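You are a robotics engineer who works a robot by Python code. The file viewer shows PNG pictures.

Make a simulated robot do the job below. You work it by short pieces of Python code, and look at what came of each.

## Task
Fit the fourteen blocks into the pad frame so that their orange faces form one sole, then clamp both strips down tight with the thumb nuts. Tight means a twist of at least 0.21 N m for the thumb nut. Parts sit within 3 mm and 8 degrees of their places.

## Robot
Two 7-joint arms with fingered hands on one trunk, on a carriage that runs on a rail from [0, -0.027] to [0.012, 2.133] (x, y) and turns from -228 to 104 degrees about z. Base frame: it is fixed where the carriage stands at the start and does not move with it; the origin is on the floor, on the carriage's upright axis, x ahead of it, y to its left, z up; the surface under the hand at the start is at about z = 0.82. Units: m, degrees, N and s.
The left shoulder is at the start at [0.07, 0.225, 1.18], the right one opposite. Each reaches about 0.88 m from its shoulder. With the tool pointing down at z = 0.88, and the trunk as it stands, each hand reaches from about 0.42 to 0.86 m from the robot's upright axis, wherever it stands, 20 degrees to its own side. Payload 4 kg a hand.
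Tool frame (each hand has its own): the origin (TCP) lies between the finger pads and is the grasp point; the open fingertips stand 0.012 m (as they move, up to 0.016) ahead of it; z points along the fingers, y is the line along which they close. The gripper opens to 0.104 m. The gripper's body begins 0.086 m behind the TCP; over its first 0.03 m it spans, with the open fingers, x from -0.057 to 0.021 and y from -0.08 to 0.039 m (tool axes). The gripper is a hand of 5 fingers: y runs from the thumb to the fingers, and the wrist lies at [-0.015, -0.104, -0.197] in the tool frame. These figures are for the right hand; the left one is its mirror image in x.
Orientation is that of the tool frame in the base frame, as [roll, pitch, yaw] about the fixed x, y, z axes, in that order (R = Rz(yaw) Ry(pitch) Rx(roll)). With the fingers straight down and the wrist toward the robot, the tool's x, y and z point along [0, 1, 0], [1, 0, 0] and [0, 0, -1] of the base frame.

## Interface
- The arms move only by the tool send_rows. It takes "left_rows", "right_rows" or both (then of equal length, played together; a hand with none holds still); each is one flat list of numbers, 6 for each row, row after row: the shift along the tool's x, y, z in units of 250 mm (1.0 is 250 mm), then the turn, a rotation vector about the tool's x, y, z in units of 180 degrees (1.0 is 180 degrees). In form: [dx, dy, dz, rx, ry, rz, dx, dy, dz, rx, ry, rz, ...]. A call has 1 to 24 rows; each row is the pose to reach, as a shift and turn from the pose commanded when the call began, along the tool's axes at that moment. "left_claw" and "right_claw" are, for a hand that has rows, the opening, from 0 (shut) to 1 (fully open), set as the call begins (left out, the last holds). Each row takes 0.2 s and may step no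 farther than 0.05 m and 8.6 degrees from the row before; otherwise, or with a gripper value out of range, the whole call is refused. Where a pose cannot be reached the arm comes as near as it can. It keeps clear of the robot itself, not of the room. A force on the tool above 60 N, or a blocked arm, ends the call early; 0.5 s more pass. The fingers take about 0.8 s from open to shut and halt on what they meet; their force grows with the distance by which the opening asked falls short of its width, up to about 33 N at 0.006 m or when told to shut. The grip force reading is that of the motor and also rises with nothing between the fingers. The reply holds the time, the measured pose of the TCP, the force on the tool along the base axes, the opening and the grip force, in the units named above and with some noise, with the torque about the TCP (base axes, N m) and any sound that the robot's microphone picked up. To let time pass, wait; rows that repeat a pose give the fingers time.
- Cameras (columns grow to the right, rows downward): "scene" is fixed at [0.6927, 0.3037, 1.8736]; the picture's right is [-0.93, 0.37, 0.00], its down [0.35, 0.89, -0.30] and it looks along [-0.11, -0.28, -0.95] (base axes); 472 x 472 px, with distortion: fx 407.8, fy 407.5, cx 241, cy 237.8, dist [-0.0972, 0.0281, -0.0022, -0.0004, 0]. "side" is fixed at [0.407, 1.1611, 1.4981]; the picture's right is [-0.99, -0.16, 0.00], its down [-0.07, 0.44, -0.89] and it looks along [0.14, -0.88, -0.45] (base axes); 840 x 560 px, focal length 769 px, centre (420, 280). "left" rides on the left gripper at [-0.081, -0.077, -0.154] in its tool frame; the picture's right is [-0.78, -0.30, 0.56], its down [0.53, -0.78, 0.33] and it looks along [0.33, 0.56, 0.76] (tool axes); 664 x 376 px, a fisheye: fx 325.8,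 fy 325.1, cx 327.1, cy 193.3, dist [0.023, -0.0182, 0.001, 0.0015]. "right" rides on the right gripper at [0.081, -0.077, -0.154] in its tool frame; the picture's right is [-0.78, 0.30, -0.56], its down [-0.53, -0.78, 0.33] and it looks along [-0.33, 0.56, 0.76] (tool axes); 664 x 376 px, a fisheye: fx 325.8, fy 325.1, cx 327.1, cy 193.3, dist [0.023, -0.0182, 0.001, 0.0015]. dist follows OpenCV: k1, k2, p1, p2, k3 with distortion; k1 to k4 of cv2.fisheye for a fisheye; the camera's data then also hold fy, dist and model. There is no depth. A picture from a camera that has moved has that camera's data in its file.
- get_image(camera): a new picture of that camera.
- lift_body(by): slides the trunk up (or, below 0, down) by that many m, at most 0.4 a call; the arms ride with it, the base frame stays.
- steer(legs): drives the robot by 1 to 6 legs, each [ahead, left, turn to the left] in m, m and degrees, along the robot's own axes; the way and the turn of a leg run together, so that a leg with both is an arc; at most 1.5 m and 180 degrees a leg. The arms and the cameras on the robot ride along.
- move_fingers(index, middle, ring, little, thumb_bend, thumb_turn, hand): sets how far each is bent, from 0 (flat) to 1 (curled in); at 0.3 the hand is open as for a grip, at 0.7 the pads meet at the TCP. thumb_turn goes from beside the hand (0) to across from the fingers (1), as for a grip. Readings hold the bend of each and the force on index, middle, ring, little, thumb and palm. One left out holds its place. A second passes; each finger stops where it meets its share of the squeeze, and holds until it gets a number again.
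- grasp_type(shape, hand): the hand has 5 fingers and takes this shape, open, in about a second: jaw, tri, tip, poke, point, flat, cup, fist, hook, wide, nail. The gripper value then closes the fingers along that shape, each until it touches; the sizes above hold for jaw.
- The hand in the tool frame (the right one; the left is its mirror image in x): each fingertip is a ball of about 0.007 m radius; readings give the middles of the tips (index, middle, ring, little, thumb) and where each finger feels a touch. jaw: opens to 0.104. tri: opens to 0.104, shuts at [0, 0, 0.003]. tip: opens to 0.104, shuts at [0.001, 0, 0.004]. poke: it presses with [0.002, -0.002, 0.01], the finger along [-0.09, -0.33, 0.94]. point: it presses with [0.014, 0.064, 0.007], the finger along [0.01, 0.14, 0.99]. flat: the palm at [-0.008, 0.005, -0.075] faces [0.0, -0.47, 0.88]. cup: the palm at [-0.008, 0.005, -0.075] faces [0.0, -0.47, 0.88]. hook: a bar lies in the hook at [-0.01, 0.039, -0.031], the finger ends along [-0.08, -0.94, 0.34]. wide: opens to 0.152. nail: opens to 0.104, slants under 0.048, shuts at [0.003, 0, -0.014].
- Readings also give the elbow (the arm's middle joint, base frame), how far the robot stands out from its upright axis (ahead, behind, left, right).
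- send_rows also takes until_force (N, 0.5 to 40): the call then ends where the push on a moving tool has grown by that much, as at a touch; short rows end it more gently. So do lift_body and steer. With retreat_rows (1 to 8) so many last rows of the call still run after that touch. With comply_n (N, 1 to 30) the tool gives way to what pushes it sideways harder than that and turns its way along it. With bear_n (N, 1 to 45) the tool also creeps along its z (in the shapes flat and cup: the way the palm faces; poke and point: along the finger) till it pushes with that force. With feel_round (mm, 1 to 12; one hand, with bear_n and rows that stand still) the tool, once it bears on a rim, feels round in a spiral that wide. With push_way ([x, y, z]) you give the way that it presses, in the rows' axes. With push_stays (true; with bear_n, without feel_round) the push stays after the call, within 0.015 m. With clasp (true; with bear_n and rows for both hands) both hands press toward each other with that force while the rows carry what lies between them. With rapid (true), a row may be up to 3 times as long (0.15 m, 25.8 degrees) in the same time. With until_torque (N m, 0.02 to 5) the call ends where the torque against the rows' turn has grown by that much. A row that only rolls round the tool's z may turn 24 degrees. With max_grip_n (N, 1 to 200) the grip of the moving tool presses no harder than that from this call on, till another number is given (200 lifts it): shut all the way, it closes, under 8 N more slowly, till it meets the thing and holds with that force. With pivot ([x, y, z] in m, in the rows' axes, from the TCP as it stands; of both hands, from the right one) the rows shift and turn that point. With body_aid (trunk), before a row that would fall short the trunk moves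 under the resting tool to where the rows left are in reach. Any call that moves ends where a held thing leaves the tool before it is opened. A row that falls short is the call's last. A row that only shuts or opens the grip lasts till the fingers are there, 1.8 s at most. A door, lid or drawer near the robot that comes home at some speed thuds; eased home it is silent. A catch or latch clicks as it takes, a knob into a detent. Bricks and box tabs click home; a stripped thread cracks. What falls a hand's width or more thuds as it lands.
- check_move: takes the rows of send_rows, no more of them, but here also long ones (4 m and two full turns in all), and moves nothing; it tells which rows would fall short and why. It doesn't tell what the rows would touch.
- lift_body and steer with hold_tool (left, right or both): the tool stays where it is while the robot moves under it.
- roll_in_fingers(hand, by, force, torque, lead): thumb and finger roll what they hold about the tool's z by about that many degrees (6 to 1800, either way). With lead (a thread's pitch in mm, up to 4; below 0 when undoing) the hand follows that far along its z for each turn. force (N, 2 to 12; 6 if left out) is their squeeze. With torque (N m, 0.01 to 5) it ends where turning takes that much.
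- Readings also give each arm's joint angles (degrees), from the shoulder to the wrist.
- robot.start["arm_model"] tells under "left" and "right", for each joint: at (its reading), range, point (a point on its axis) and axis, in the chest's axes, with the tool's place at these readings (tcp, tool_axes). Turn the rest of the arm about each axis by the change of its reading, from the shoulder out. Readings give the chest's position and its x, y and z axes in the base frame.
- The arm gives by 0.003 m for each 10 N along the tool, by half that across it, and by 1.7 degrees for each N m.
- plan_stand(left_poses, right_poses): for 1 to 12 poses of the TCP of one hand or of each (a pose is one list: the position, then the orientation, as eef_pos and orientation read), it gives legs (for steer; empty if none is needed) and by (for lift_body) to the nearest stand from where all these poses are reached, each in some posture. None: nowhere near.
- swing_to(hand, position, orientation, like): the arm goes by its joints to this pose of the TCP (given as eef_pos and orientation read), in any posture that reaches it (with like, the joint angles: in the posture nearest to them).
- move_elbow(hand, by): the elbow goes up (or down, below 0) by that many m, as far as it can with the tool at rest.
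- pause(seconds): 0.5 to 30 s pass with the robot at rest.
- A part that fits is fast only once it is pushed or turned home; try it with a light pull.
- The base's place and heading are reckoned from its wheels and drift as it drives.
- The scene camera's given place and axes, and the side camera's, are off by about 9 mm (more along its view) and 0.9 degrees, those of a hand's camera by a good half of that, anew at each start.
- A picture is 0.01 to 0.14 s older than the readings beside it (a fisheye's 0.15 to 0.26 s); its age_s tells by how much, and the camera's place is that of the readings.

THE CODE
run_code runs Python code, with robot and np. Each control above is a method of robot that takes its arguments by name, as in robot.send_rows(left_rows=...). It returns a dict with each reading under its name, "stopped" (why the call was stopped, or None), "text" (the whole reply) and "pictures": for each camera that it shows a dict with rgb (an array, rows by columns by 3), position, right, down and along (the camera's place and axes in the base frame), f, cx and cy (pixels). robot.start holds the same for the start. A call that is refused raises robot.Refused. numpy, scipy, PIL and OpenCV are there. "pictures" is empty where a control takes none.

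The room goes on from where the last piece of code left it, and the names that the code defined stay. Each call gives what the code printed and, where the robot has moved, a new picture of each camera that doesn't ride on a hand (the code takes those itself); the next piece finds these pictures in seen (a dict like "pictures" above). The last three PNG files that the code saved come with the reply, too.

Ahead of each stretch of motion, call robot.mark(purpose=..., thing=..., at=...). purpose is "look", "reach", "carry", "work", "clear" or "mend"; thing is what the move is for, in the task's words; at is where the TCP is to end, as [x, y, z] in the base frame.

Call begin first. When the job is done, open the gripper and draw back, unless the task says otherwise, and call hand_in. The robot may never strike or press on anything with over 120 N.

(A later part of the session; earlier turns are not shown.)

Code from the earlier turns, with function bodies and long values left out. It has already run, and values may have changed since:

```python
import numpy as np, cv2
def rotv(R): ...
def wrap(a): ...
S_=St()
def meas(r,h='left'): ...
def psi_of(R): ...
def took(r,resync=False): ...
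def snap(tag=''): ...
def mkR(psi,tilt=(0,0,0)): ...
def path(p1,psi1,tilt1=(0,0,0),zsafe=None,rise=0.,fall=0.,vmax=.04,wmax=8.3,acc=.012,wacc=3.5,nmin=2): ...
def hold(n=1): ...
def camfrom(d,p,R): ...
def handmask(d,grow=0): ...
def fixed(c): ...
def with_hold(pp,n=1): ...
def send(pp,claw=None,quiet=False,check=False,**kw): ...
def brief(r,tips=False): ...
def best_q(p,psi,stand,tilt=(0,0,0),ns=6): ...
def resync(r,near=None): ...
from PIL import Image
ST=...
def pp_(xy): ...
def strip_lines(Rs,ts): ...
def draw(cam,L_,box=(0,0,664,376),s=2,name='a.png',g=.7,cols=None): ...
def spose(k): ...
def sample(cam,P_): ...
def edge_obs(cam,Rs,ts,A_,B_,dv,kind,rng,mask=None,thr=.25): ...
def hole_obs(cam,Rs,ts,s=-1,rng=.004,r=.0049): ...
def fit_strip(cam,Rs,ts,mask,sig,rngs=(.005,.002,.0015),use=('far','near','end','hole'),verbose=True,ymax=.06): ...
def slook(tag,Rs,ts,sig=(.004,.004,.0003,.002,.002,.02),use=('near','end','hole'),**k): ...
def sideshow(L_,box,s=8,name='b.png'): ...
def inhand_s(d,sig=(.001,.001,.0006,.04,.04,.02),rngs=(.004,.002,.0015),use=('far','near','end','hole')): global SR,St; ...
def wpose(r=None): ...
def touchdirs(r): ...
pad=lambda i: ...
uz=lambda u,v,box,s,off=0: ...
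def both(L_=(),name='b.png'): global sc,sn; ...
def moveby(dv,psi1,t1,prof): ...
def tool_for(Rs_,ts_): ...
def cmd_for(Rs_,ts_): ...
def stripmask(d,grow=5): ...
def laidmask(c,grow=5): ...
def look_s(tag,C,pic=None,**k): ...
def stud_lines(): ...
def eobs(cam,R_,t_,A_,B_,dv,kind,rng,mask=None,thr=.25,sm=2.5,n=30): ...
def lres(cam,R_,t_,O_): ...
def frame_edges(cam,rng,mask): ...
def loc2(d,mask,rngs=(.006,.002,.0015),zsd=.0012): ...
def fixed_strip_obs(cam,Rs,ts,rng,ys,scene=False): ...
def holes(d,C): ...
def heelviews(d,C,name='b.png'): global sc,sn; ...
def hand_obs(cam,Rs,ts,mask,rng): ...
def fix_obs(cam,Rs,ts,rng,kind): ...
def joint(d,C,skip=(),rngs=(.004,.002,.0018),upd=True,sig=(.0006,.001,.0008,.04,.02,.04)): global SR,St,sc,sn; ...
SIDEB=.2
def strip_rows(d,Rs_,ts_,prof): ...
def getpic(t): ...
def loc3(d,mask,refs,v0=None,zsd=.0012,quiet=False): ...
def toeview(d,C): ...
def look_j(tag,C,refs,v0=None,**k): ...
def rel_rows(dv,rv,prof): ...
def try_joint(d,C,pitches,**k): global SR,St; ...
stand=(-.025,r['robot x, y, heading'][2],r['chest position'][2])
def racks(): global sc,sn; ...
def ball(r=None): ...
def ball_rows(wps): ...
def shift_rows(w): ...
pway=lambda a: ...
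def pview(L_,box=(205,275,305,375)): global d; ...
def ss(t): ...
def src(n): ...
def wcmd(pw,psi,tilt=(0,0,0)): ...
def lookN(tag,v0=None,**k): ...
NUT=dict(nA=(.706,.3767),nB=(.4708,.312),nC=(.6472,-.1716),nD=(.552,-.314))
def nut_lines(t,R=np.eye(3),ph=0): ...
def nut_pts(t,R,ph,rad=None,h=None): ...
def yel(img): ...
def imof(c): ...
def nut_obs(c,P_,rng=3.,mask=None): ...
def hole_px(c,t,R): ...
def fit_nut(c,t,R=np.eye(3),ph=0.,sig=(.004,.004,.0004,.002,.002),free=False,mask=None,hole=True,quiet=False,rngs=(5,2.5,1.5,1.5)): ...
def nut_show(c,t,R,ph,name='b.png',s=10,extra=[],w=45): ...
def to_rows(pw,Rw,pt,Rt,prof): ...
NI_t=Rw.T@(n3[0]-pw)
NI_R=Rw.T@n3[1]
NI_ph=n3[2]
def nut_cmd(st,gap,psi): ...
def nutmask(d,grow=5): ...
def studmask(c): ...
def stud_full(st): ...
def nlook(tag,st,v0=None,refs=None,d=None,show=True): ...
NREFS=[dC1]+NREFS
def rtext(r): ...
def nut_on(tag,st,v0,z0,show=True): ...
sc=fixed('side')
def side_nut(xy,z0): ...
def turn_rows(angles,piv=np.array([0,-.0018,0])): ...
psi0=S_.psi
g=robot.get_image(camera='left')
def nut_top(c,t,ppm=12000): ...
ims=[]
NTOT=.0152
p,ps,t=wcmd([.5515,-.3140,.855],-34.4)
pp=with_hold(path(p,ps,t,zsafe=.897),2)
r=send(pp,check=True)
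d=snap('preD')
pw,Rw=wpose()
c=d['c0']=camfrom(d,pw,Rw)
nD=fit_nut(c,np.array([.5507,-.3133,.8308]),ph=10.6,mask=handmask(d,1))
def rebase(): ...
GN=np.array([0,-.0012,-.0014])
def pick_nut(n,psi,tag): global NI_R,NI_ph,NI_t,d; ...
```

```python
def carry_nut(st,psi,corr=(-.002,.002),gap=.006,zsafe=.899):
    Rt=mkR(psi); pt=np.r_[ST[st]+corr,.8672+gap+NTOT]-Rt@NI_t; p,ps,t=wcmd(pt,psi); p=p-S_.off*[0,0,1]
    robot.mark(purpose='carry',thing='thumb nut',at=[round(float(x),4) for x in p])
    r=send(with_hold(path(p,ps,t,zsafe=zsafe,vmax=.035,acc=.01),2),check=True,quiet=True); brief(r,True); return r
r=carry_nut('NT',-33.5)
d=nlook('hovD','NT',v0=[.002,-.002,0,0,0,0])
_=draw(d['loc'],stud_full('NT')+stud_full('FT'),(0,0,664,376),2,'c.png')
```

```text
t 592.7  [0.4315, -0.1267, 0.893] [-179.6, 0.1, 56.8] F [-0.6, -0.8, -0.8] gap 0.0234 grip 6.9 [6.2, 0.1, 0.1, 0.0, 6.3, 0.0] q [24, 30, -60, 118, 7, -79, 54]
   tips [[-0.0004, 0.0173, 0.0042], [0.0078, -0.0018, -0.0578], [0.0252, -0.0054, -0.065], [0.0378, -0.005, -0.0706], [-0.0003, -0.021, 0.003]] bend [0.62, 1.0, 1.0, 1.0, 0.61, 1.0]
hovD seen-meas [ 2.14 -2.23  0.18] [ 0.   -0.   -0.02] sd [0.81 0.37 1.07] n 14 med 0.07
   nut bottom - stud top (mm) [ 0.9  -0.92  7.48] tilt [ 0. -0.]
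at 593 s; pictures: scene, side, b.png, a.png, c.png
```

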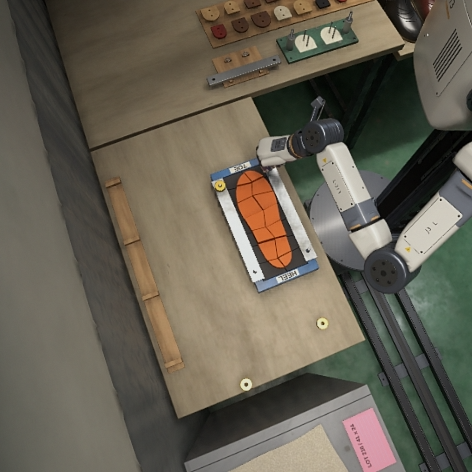

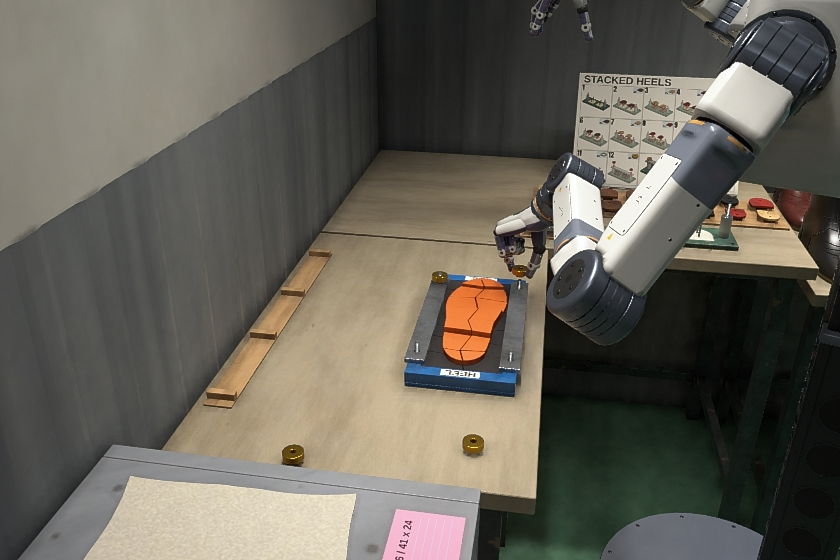

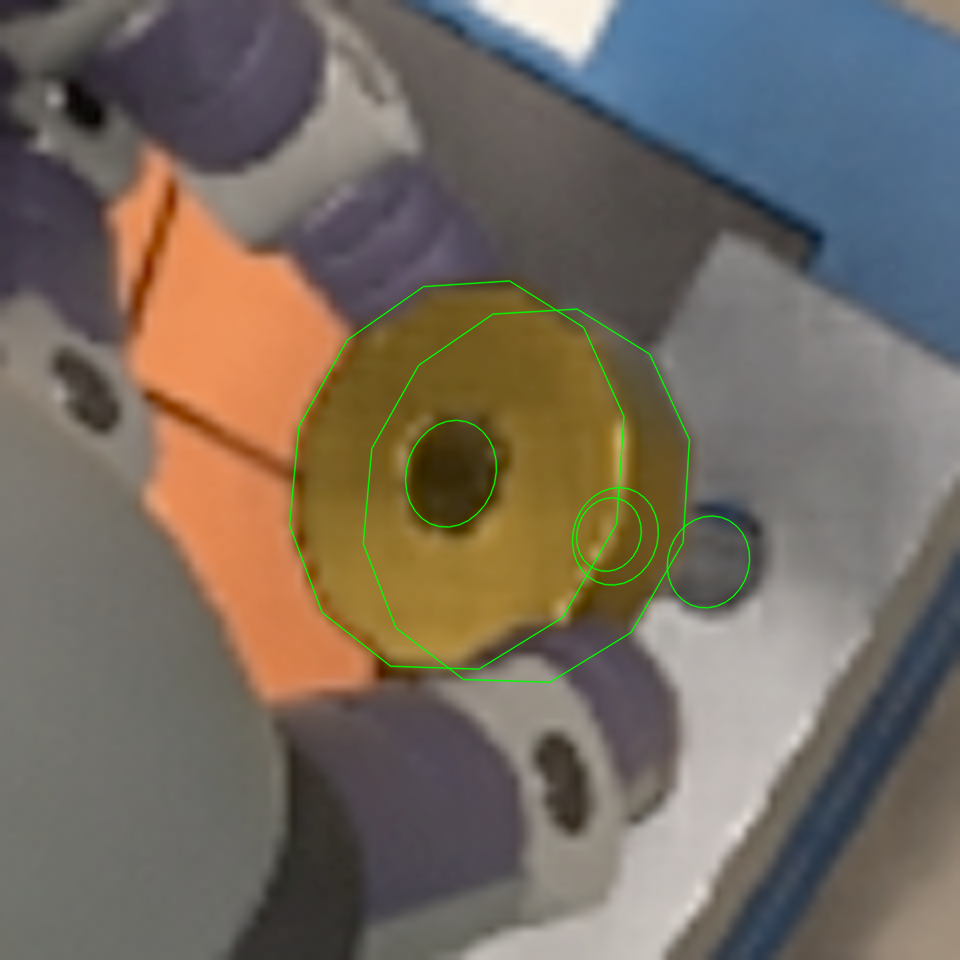

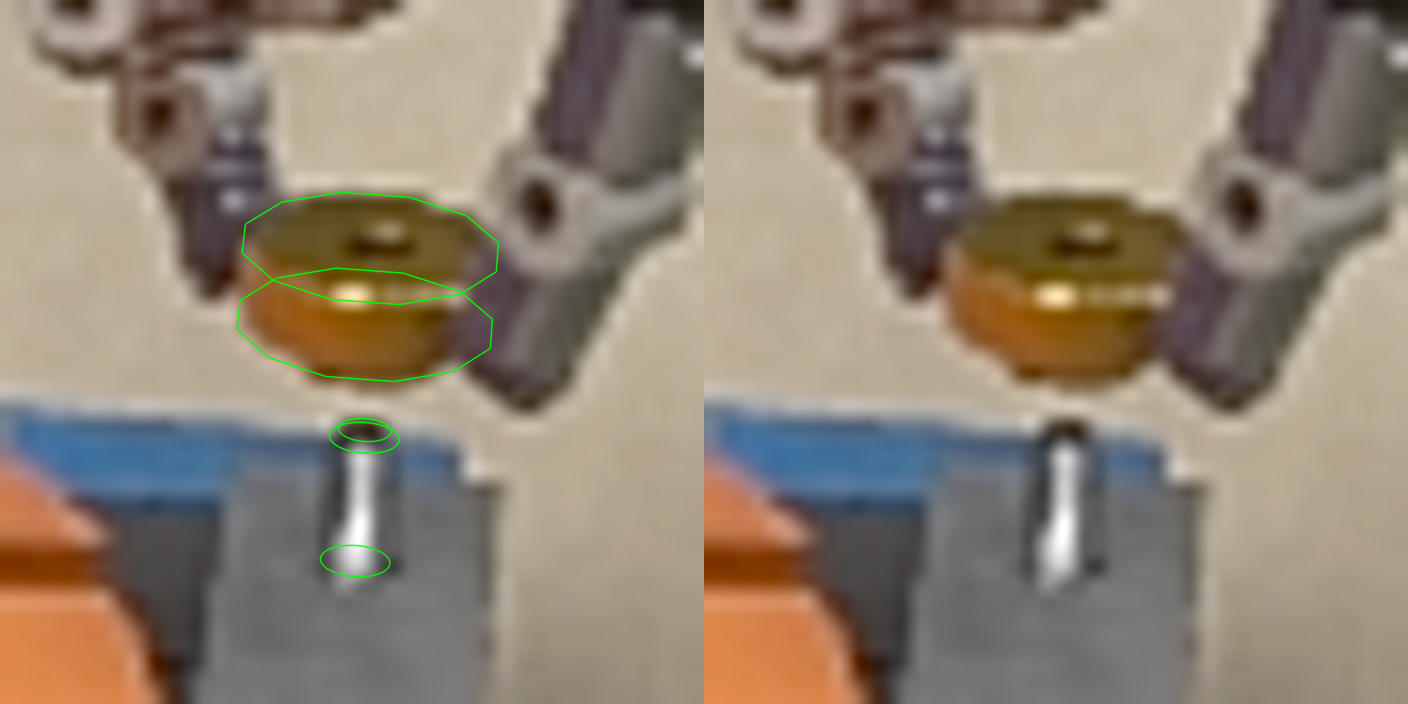

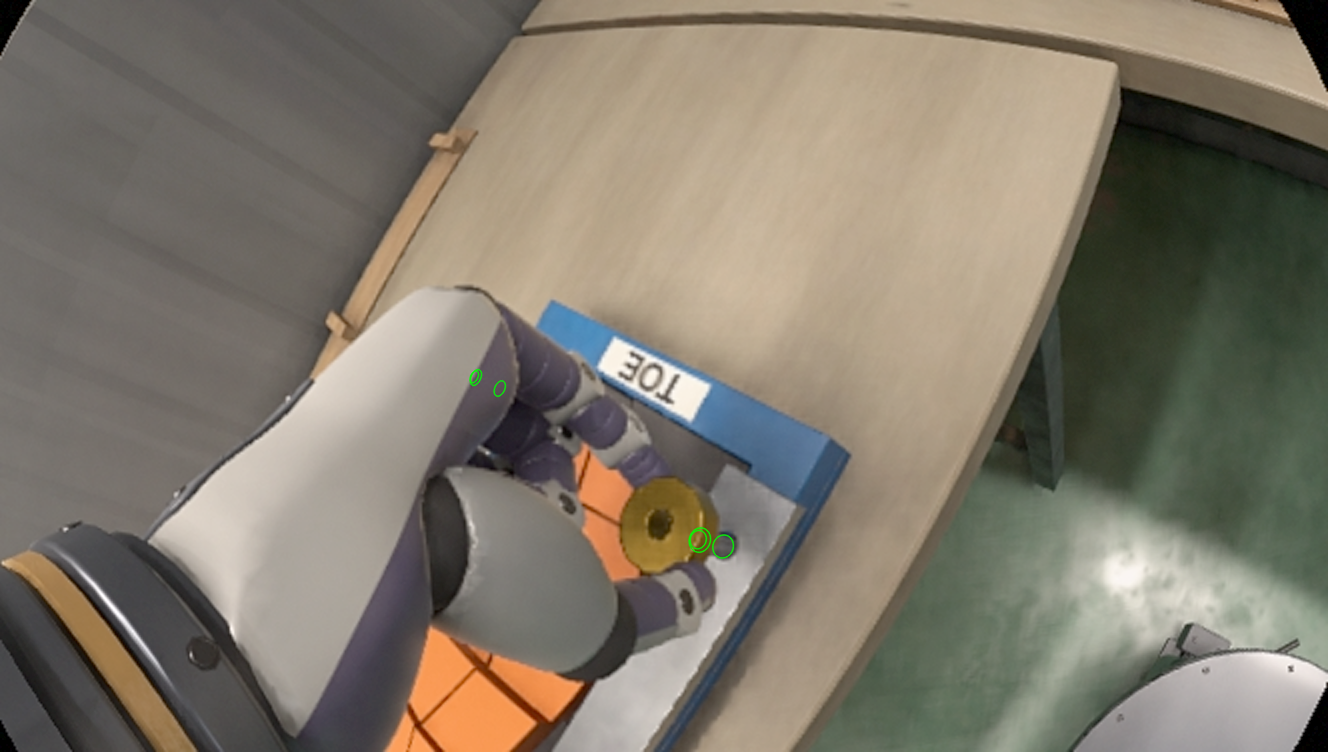

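```python
dD1=d; NREFS=[dD1]+NREFS
robot.mark(purpose='carry',thing='thumb nut',at=[.431,-.126,.873])
r=send(shift_rows([(-.3,.6,-1.2),(-.45,.9,-3.6),(-.45,.9,-6)]),quiet=True)
r=send(shift_rows([(0,0,-z) for z in (.5,1.2,2.2,3.2,4.2,5,5.5,5.5,5.5,5.5,5.5)]),bear_n=2.5,quiet=True); brief(r,True); touchdirs(r); print(r['left_mean force'])
d=nlook('setD','NT',v0=dD1['v'])
```

```text
t 596.0  [0.4301, -0.1251, 0.8722] [-179.7, 0.1, 56.8] F [0.4, -0.1, 2.3] gap 0.0234 grip 7.0 [6.5, 0.1, 0.1, 0.1, 6.6, 0.0] q [23, 30, -61, 116, 5, -76, 54]
   tips [[-0.0004, 0.0173, 0.0042], [0.0078, -0.0018, -0.0578], [0.0252, -0.0054, -0.065], [0.0378, -0.005, -0.0706], [-0.0003, -0.021, 0.003]] bend [0.62, 1.0, 1.0, 1.0, 0.61, 1.0]
   finger 0 touch from ball centre (world mm) [-3.1  2.9 -0.4] elev -5.0
   finger 4 touch from ball centre (world mm) [ 5.5 -3.   0.1] elev 1.0
[0.01, 0.29, 0.75]
setD seen-meas [ 1.45 -2.89 -0.29] [-0.01 -0.   -0.1 ] sd [2.55 0.22 0.61] n 13 med 0.05
   nut bottom - stud top (mm) [ -1.18   0.01 -13.79] tilt [-0.  -0.1]
at 596 s; pictures: scene, side, b.png, a.png
```

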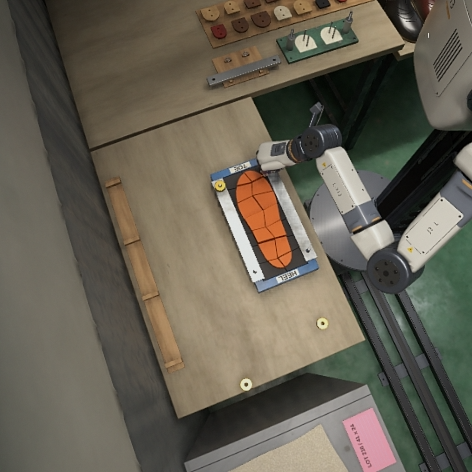

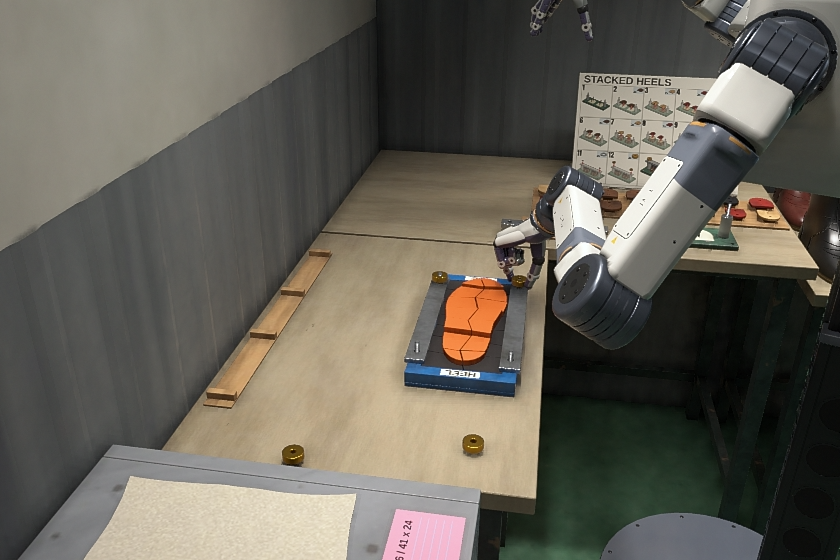

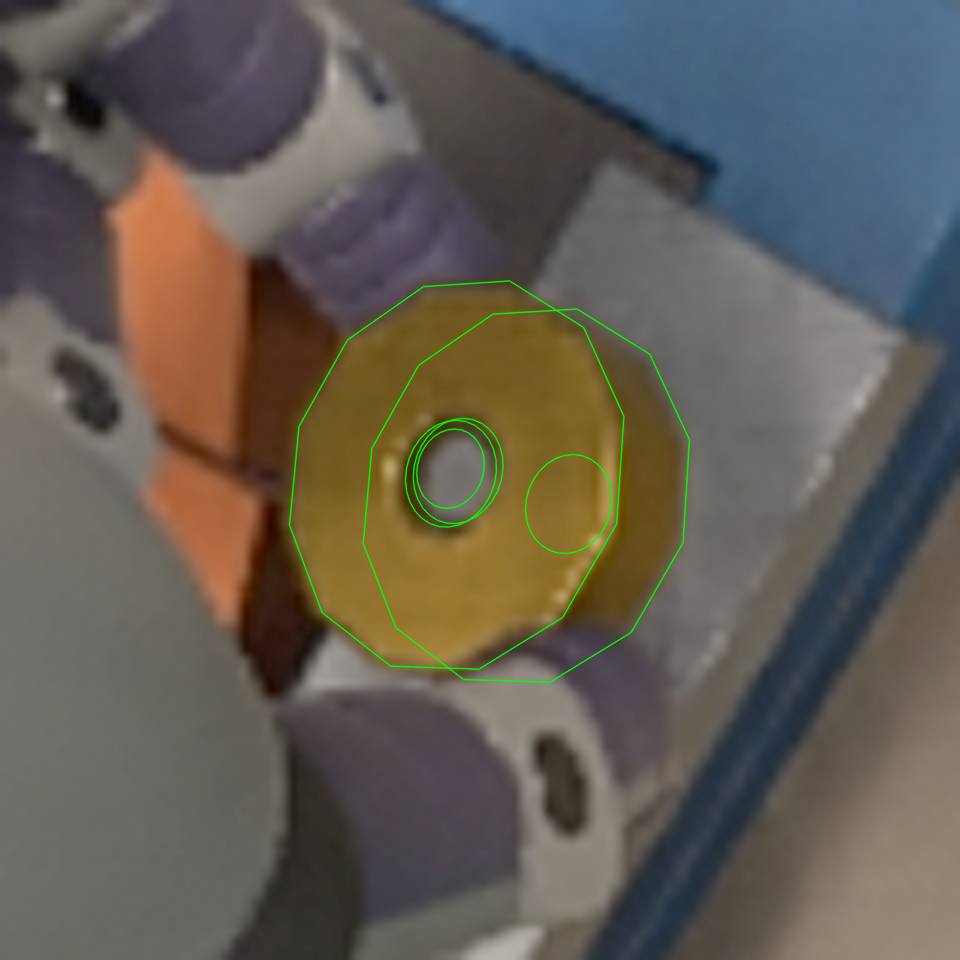

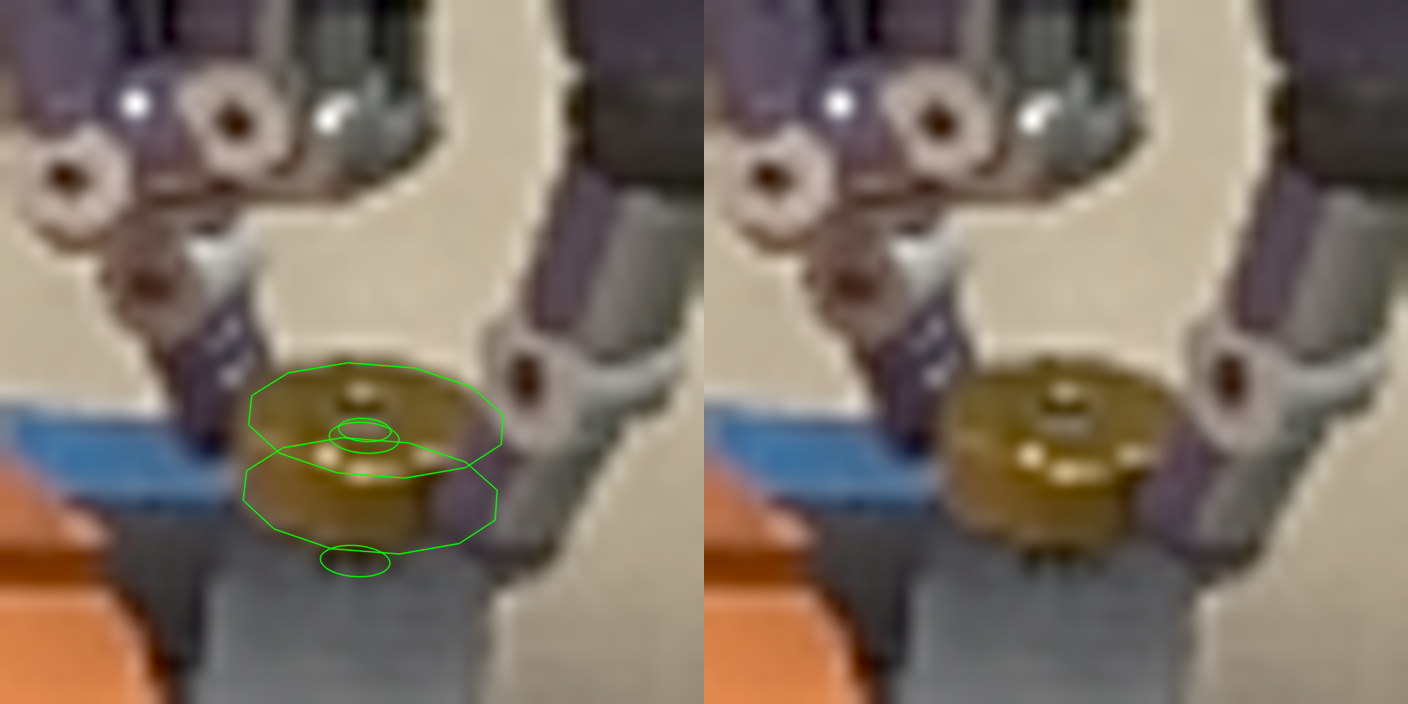

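```python
dD2=d
robot.mark(purpose='work',thing='thumb nut',at=[.430,-.125,.868])
r=took(robot.roll_in_fingers(hand='left',by=1440,lead=1.1,torque=.08,force=7)); resync(r); brief(r,True); rtext(r)
def nut_rel(tag,st,z0,show=True):
    "nut on its stud: place relative to the hand, height from the side camera"
    global sc
    sc=fixed('side'); sc.cx+=SIDEB
    ns=fit_nut(sc,np.r_[ST[st],z0],sig=(.0007,.0002,.003,.002,.002),hole=False,rngs=(2,1.5,1,1))
    d=snap(tag); pw,Rw=wpose(); c=d['c0']=camfrom(d,pw,Rw)
    n=fit_nut(c,np.r_[ST[st]-[.002,-.002],ns[0][2]],sig=(.004,.004,.0001,.002,.002),mask=handmask(d,1),hole=False); d['nut']=n; d['rel']=Rw.T@(n[0]-pw)
    print('   top z %.4f'%ns[0][2],'in tool',(d['rel']*1000).round(1))
    if show:
        nut_show(c,*n,w=60,s=8); u,v=sc.proj(np.r_[ST[st],.862][None])[0].round().astype(int); P_=nut_pts(*ns)
        a=draw(sc,[np.vstack([P_[:12],P_[:1]]),np.vstack([P_[12:],P_[12:13]])]+stud_full(st),(u-22,v-26,u+22,v+18),16,None); b=draw(sc,[],(u-22,v-26,u+22,v+18),16,None)
        Image.fromarray(np.hstack([a,b])).save('a.png')
    return d
d=nut_rel('roll1D','NT',.866)
```

```text
t 655.3 STOP the twist at the wrist rose to the torque asked for [0.4311, -0.1248, 0.868] [-179.6, 0.1, 56.8] F [-0.4, -0.2, 0.0] gap 0.0295 grip 0.1 [0.1, 0.1, 0.0, 0.0, 0.1, 0.0] q [22, 30, -61, 115, 5, -76, 55]
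   tips [[-0.0088, 0.0203, 0.0029], [0.008, -0.0031, -0.0507], [0.0243, -0.0059, -0.0589], [0.0371, -0.0064, -0.0659], [0.0094, -0.0214, 0.0032]] bend [0.6, 0.96, 0.97, 0.99, 0.63, 1.0]
    fingers rolled: 1146.0 | strokes: 30 | stopped: the twist at the wrist rose to the torque asked for
['clock: 655.3', 'fingers rolled: 1146.0', 'strokes: 30', 'stopped: the twist at the wrist rose to the torque asked for'] | stopped: the twist at the wrist rose to the torque asked for | M [-0.02, -0.01, 0.0]
   nut [ 0.4315 -0.123   0.8644] moved [-0.83  0.   -1.61] tilt [0. 0.] corner at 4.3 r,h 14.82 9.68 sd [0.52 0.2  0.55] [0.1 0.1] 20.9 n 11 hole [ 0.16 -0.22] 4.81
   nut [ 0.4317 -0.1193  0.8644] moved [1.45 1.74 0.01] tilt [ 0. -0.] corner at 21.3 r,h 15.05 9.77 sd [0.14 0.11 0.1 ] [0.1 0.1] 2.1 n 37 hole [ 0.22 -1.47] 4.26
   top z 0.8644 in tool [ 1.5 -0.7 -0.9]
at 655 s; pictures: scene, side, b.png, a.png
```

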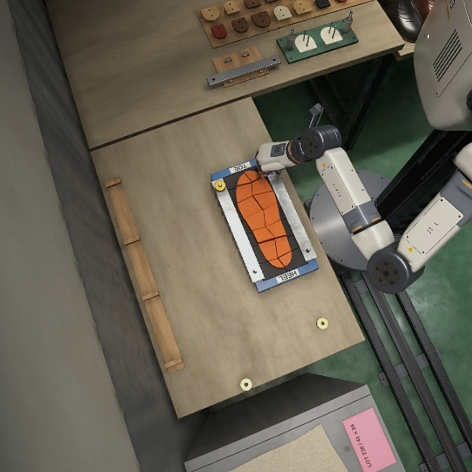

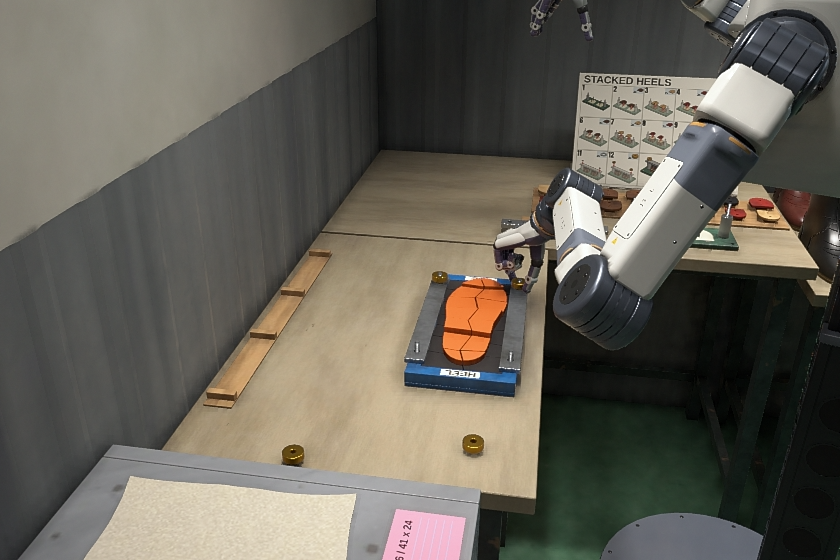

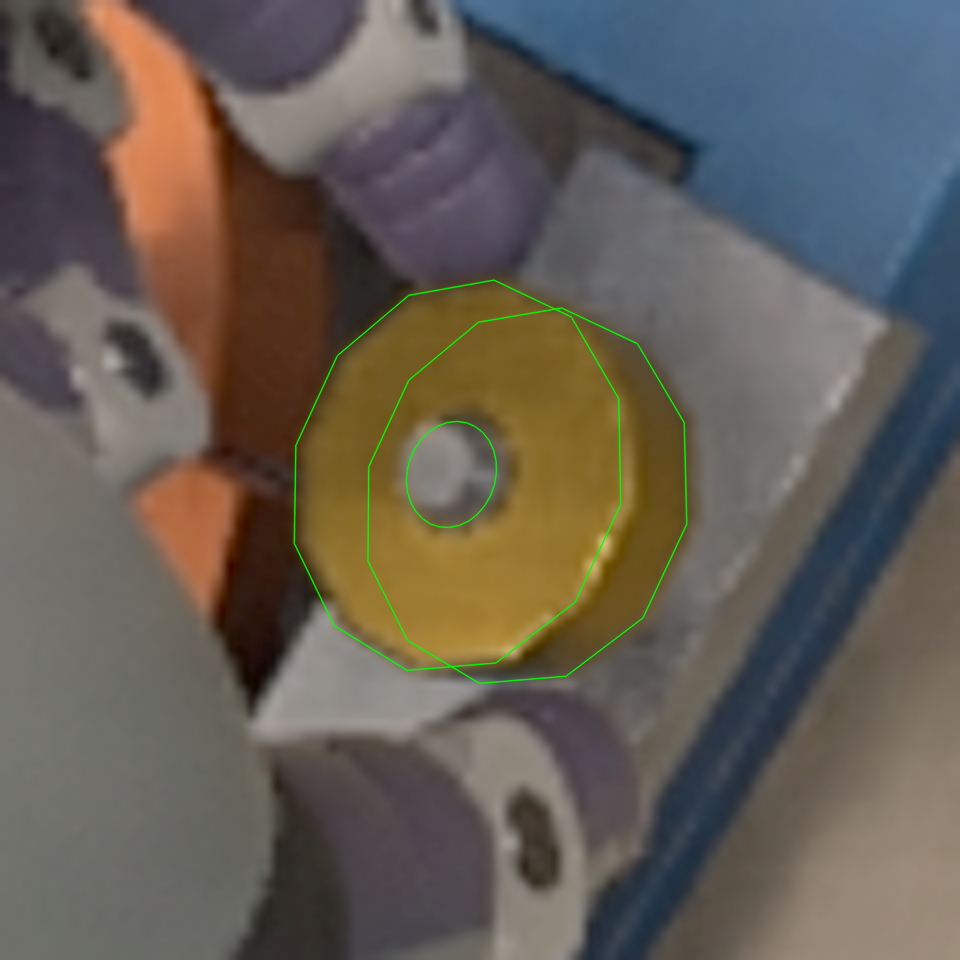

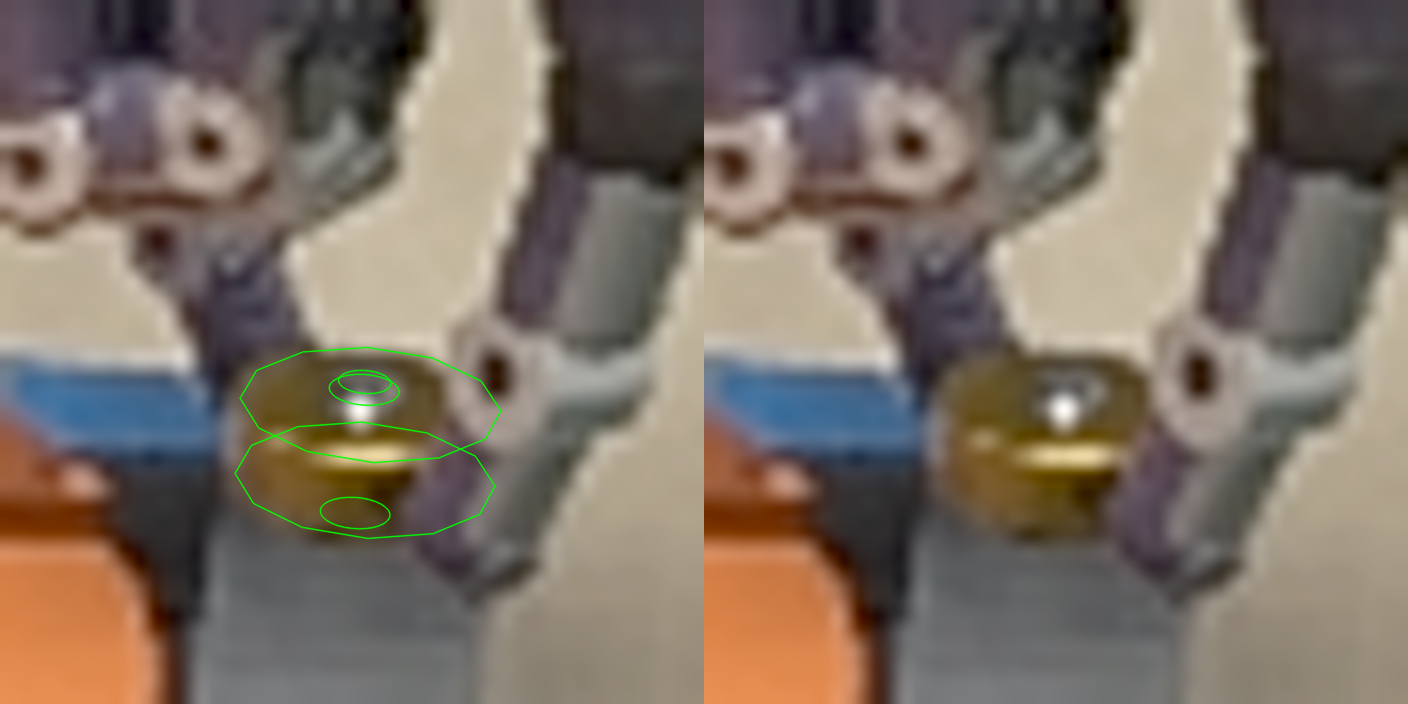

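```python
def tighten(rel,tq=.29,amax=72,step=3.):
    pw,Rw=wpose(); dv=Rw@(np.array(rel)-[0,-1.5,-1.5]); print('recentre',dv.round(1))
    r=send(shift_rows([dv*.6,dv]),claw=39/104,quiet=True); brief(r,True)
    r=send(hold(5),claw=0,max_grip_n=20,quiet=True); brief(r,True); M0=r['left_moment']; print('M0',M0)
    psi0=S_.psi; r=send(turn_rows(np.arange(1,int(amax/step)+1)*step,np.array([0,-.0015,0])),until_torque=tq,quiet=True); brief(r,True); rtext(r); print('turned',round(psi0-S_.psi,1)); touchdirs(r)
    return r
r=tighten((1.0,-.8,-.9))
d=nut_rel('twD','NT',.8644)
```

```text
recentre [ 1.1  0.5 -0.6]
t 656.1  [0.4302, -0.1262, 0.8662] [-179.6, 0.1, 56.8] F [0.7, 0.6, -0.9] gap 0.0374 grip 0.0 [0.0, 0.0, 0.1, 0.1, 0.0, 0.0] q [22, 30, -61, 115, 5, -75, 55]
   tips [[-0.0002, 0.0274, 0.0041], [0.0088, -0.0041, -0.0478], [0.0243, -0.0066, -0.056], [0.0355, -0.0075, -0.0624], [0.0002, -0.0288, 0.0028]] bend [0.54, 0.93, 0.95, 0.96, 0.56, 1.0]
t 658.3  [0.4299, -0.1262, 0.866] [-179.6, 0.1, 56.7] F [-2.0, 1.0, -0.6] gap 0.0214 grip 19.8 [18.2, 0.0, 0.0, 0.1, 20.5, 0.1] q [22, 30, -61, 115, 5, -75, 54]
   tips [[-0.004, 0.0158, 0.0041], [0.0092, -0.0025, -0.0585], [0.0251, -0.0064, -0.0651], [0.0359, -0.0062, -0.0695], [0.0005, -0.0194, 0.0026]] bend [0.63, 1.0, 1.0, 1.0, 0.62, 1.0]
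M0 [-0.06, -0.02, -0.06]
t 662.3 STOP stopped in row 13 (left hand): the torque grew by the amount asked; th [0.4301, -0.1265, 0.866] [-179.9, -0.3, 21.4] F [-2.0, -0.9, -0.4] gap 0.0204 grip 19.8 [20.9, 0.1, 0.0, 0.0, 21.6, 0.0] q [33, 40, -68, 112, 33, -53, 20]
   tips [[0.001, 0.0163, 0.0044], [0.0092, -0.0025, -0.0585], [0.0249, -0.0049, -0.0658], [0.0378, -0.0047, -0.0709], [-0.0054, -0.019, 0.0032]] bend [0.62, 1.0, 1.0, 1.0, 0.61, 0.99]
['clock: 662.3', "left joints allow a turn about the tool's z of: [200.0, -110.0]", 'stopped in row 13 (left hand): the torque grew by the amount asked; the commanded pose is now the measured one'] | stopped: stopped in row 13 (left hand): the torque grew by the amount asked; the commanded pose is now the measured one | M [0.03, 0.03, 0.22]
turned 35.4
   finger 0 touch from ball centre (world mm) [-3.   2.4  0.1] elev 1.0
   finger 4 touch from ball centre (world mm) [ 3.3 -3.6  1.2] elev 14.0
   nut [ 0.4314 -0.123   0.8635] moved [-0.91 -0.   -0.94] tilt [-0.  0.] corner at 27.0 r,h 14.83 9.69 sd [0.53 0.2  0.58] [0.1 0.1] 22.9 n 9 hole [-1.43  0.3 ] 4.98
   nut [ 0.4298 -0.1219  0.8635] moved [-0.45 -0.91  0.  ] tilt [ 0. -0.] corner at 12.2 r,h 14.98 9.73 sd [0.15 0.23 0.1 ] [0.1 0.1] 2.7 n 18 hole [-1.31  0.28] 3.78
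   top z 0.8635 in tool [-0.4 -0.8 -2. ]
at 662 s; pictures: scene, side, b.png, a.png
```

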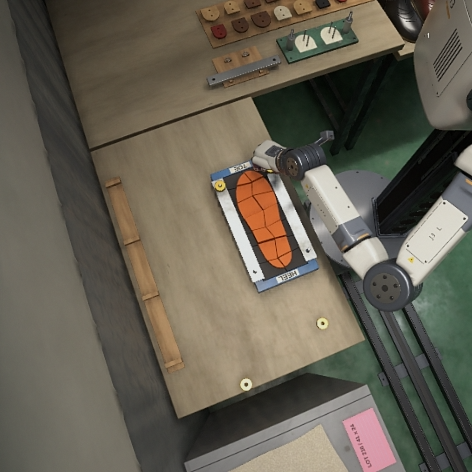

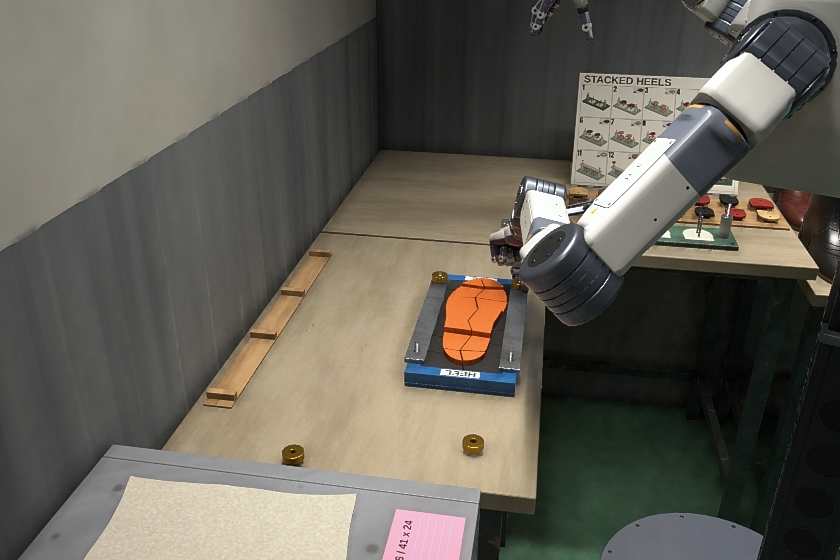

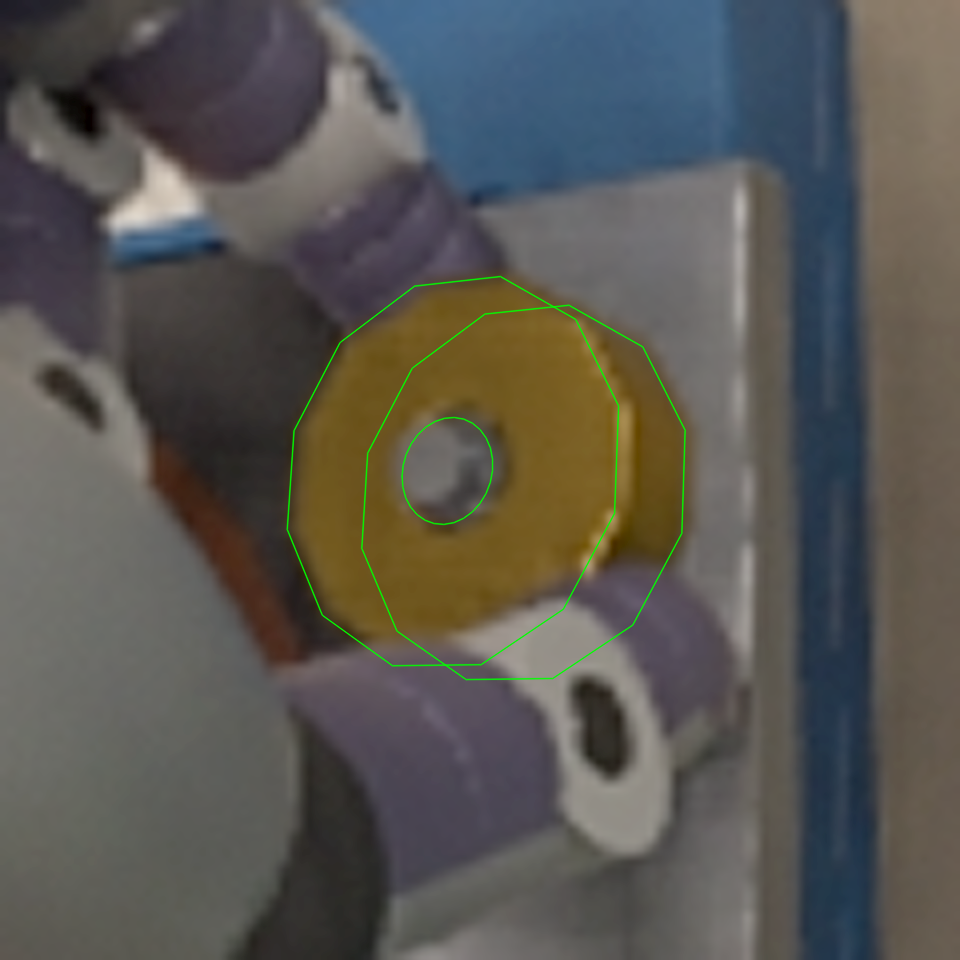

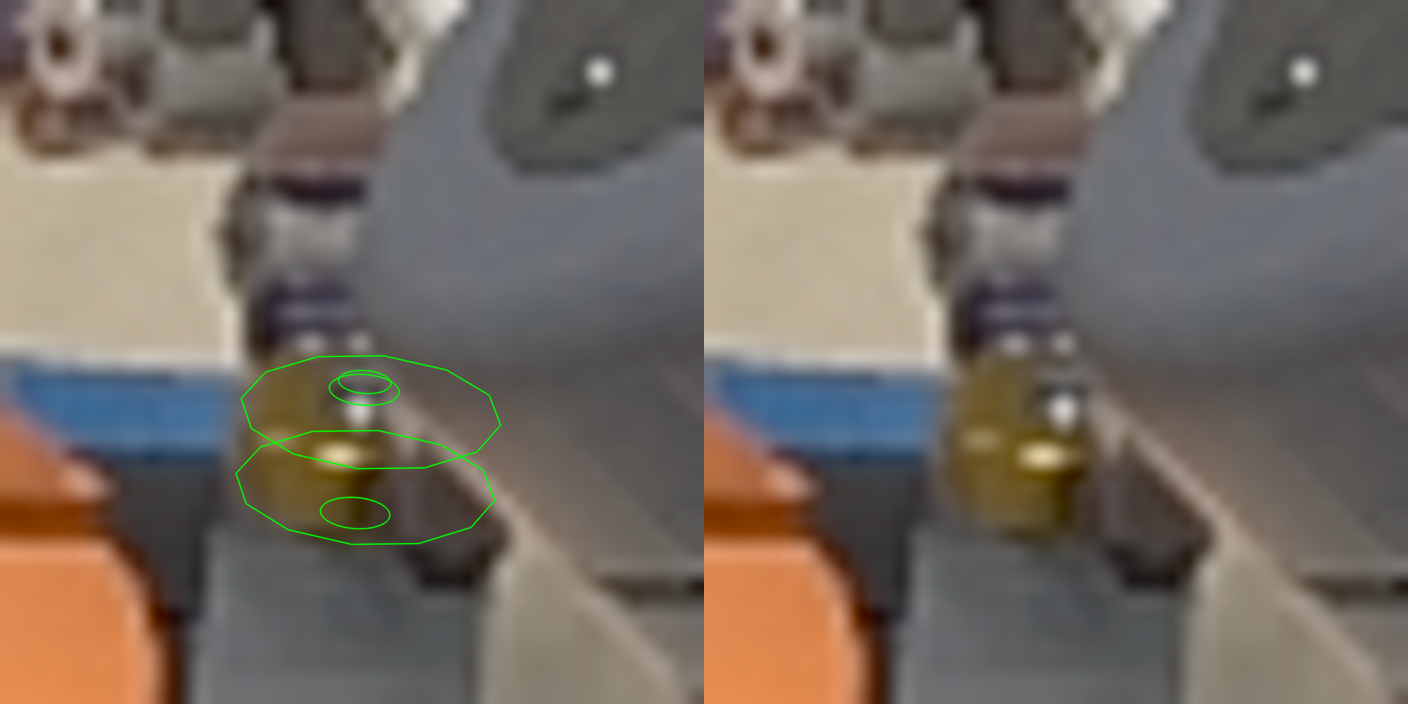

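```python
psi0=S_.psi
r=send(turn_rows(np.arange(1,11)*2.,np.array([0,-.0015,0])),until_torque=.085,quiet=True); brief(r,True); rtext(r); print('turned',psi0-S_.psi); touchdirs(r)
for nm,xy,z in [(k,NUT[k],.83) for k in ('nA','nB')]+[(k,ST[k],.865) for k in ('FH','NH')]:
    print(nm,[(psi,)+tuple(best_q(np.r_[xy,z],psi,stand,ns=6)[::2]) for psi in (45,30,15,0,-15,-30,-45)])
```

```text
t 663.4 STOP stopped in row 4 (left hand): the torque grew by the amount asked; the [0.4328, -0.1258, 0.8678] [-180.0, -0.1, 18.2] F [-0.2, 0.6, -0.1] gap 0.0208 grip 20.4 [22.3, 0.0, 0.1, 0.0, 22.5, 0.0] q [34, 40, -69, 111, 36, -51, 16]
   tips [[-0.0025, 0.0176, 0.0038], [0.0092, -0.0025, -0.0585], [0.0249, -0.0049, -0.0658], [0.0378, -0.0047, -0.0709], [-0.0027, -0.0195, 0.0036]] bend [0.62, 1.0, 1.0, 1.0, 0.61, 1.0]
['clock: 663.4', "left joints allow a turn about the tool's z of: [200.0, -110.0]", 'stopped in row 4 (left hand): the torque grew by the amount asked; the commanded pose is now the measured one'] | stopped: stopped in row 4 (left hand): the torque grew by the amount asked; the commanded pose is now the measured one | M [-0.04, 0.0, 0.42]
turned 3.2005235969147634
   finger 0 touch from ball centre (world mm) [-2.3  3.8 -0. ] elev -0.0
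   finger 4 touch from ball centre (world mm) [ 2.8 -3.7 -0.2] elev -2.0
nA [(45, 54, 6), (30, 42, 's'), (15, 28, 's'), (0, 19, 's'), (-15, 25, 's'), (-30, 38, 's'), (-45, 28, 4)]
nB [(45, 28, 4), (30, 27, 4), (15, 28, 4), (0, 31, 4), (-15, 23, 's'), (-30, 11, 's'), (-45, -1)]
FH [(45, 28, 6), (30, 33, 6), (15, 35, 4), (0, 34, 4), (-15, 36, 4), (-30, 34, 's'), (-45, 29, 's')]
NH [(45, 14, 6), (30, 15, 4), (15, 13, 4), (0, 12, 4), (-15, 13, 4), (-30, 15, 4), (-45, 18, 4)]
at 663 s; pictures: scene, side
```

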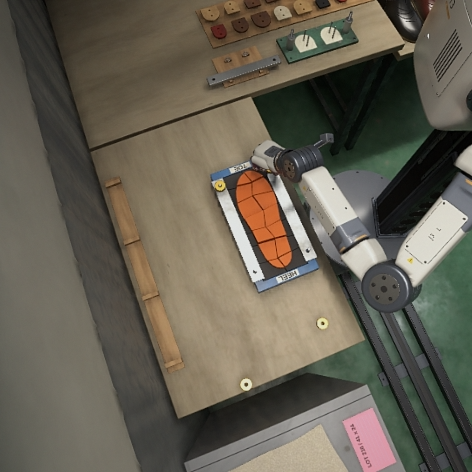

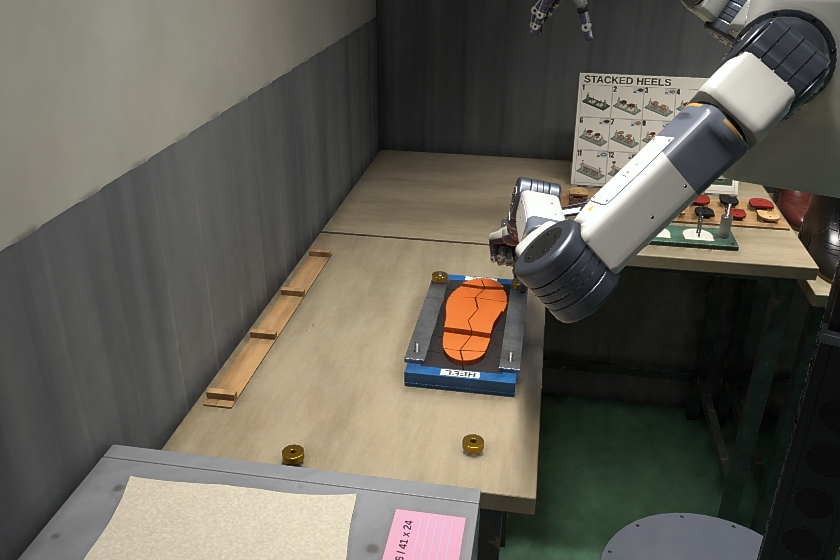

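```python
NUTON=['FT','NT']
def release_go(xy,psi,tag,zsafe=.899):
    global d,pw,Rw
    robot.mark(purpose='clear',thing='thumb nut',at=[round(float(x),4) for x in S_.p+[0,0,.02]])
    r=send(shift_rows([(0,0,0),(0,0,0),(0,0,1.5),(0,0,7)]),claw=44/104,max_grip_n=7,quiet=True); brief(r,True); rtext(r); rebase()
    p,ps,t=wcmd([xy[0]-.002,xy[1]+.001,.853],psi)
    robot.mark(purpose='reach',thing='thumb nut',at=[round(float(x),4) for x in p])
    r=send(with_hold(path(p,ps,t,zsafe=zsafe),2),check=True,quiet=True); brief(r,True)
    d=snap(tag); pw,Rw=wpose(); c=d['c0']=camfrom(d,pw,Rw)
    n=fit_nut(c,np.array([xy[0]-.002,xy[1]+.001,.8307]),mask=handmask(d,1)); print(pw,(Rw.T@(n[0]-pw)*1000).round(1))
    nut_show(c,*n,w=60,s=8); return n
nB=release_go((.471,.312),7,'preB')
```

```text
t 665.3  [0.4324, -0.1255, 0.8751] [-179.8, -0.1, 17.7] F [0.2, 0.4, -0.8] gap 0.0439 grip 0.2 [0.1, 0.1, 0.0, 0.0, 0.0, 0.1] q [35, 40, -69, 112, 37, -52, 16]
   tips [[0.0003, 0.0284, 0.0044], [0.0083, -0.004, -0.0481], [0.0252, -0.0067, -0.0552], [0.0361, -0.0081, -0.0627], [0.0008, -0.03, 0.0027]] bend [0.52, 0.93, 0.95, 0.96, 0.53, 1.0]
['clock: 665.3', "left joints allow a turn about the tool's z of: [200.0, -110.0]"] | stopped: None | M [0.03, -0.01, -0.03]
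rebase [-1.3 -1.4  0.8] [ 0.19  0.06 -0.5 ]
t 669.0  [0.4684, 0.3098, 0.8534] [180.0, 0.2, 96.8] F [0.0, -0.2, 0.6] gap 0.0439 grip 0.0 [0.0, 0.1, 0.0, 0.0, 0.0, 0.0] q [-7, 93, -55, 118, -8, -42, 122]
   tips [[0.0003, 0.0284, 0.0044], [0.0083, -0.004, -0.0481], [0.0252, -0.0067, -0.0552], [0.0361, -0.0081, -0.0627], [0.0008, -0.03, 0.0027]] bend [0.52, 0.93, 0.95, 0.96, 0.53, 1.0]
   nut [0.4706 0.315  0.8306] moved [ 1.56  2.03 -0.08] tilt [ 0. -0.] corner at 29.1 r,h 14.68 9.59 sd [0.17 0.22 0.39] [0.1 0.1] 1.8 n 48 hole [-0.35 -0.54] 4.03
[0.4689 0.3137 0.8489] [ 1.2  1.8 18.3]
at 669 s; pictures: scene, side, b.png
```

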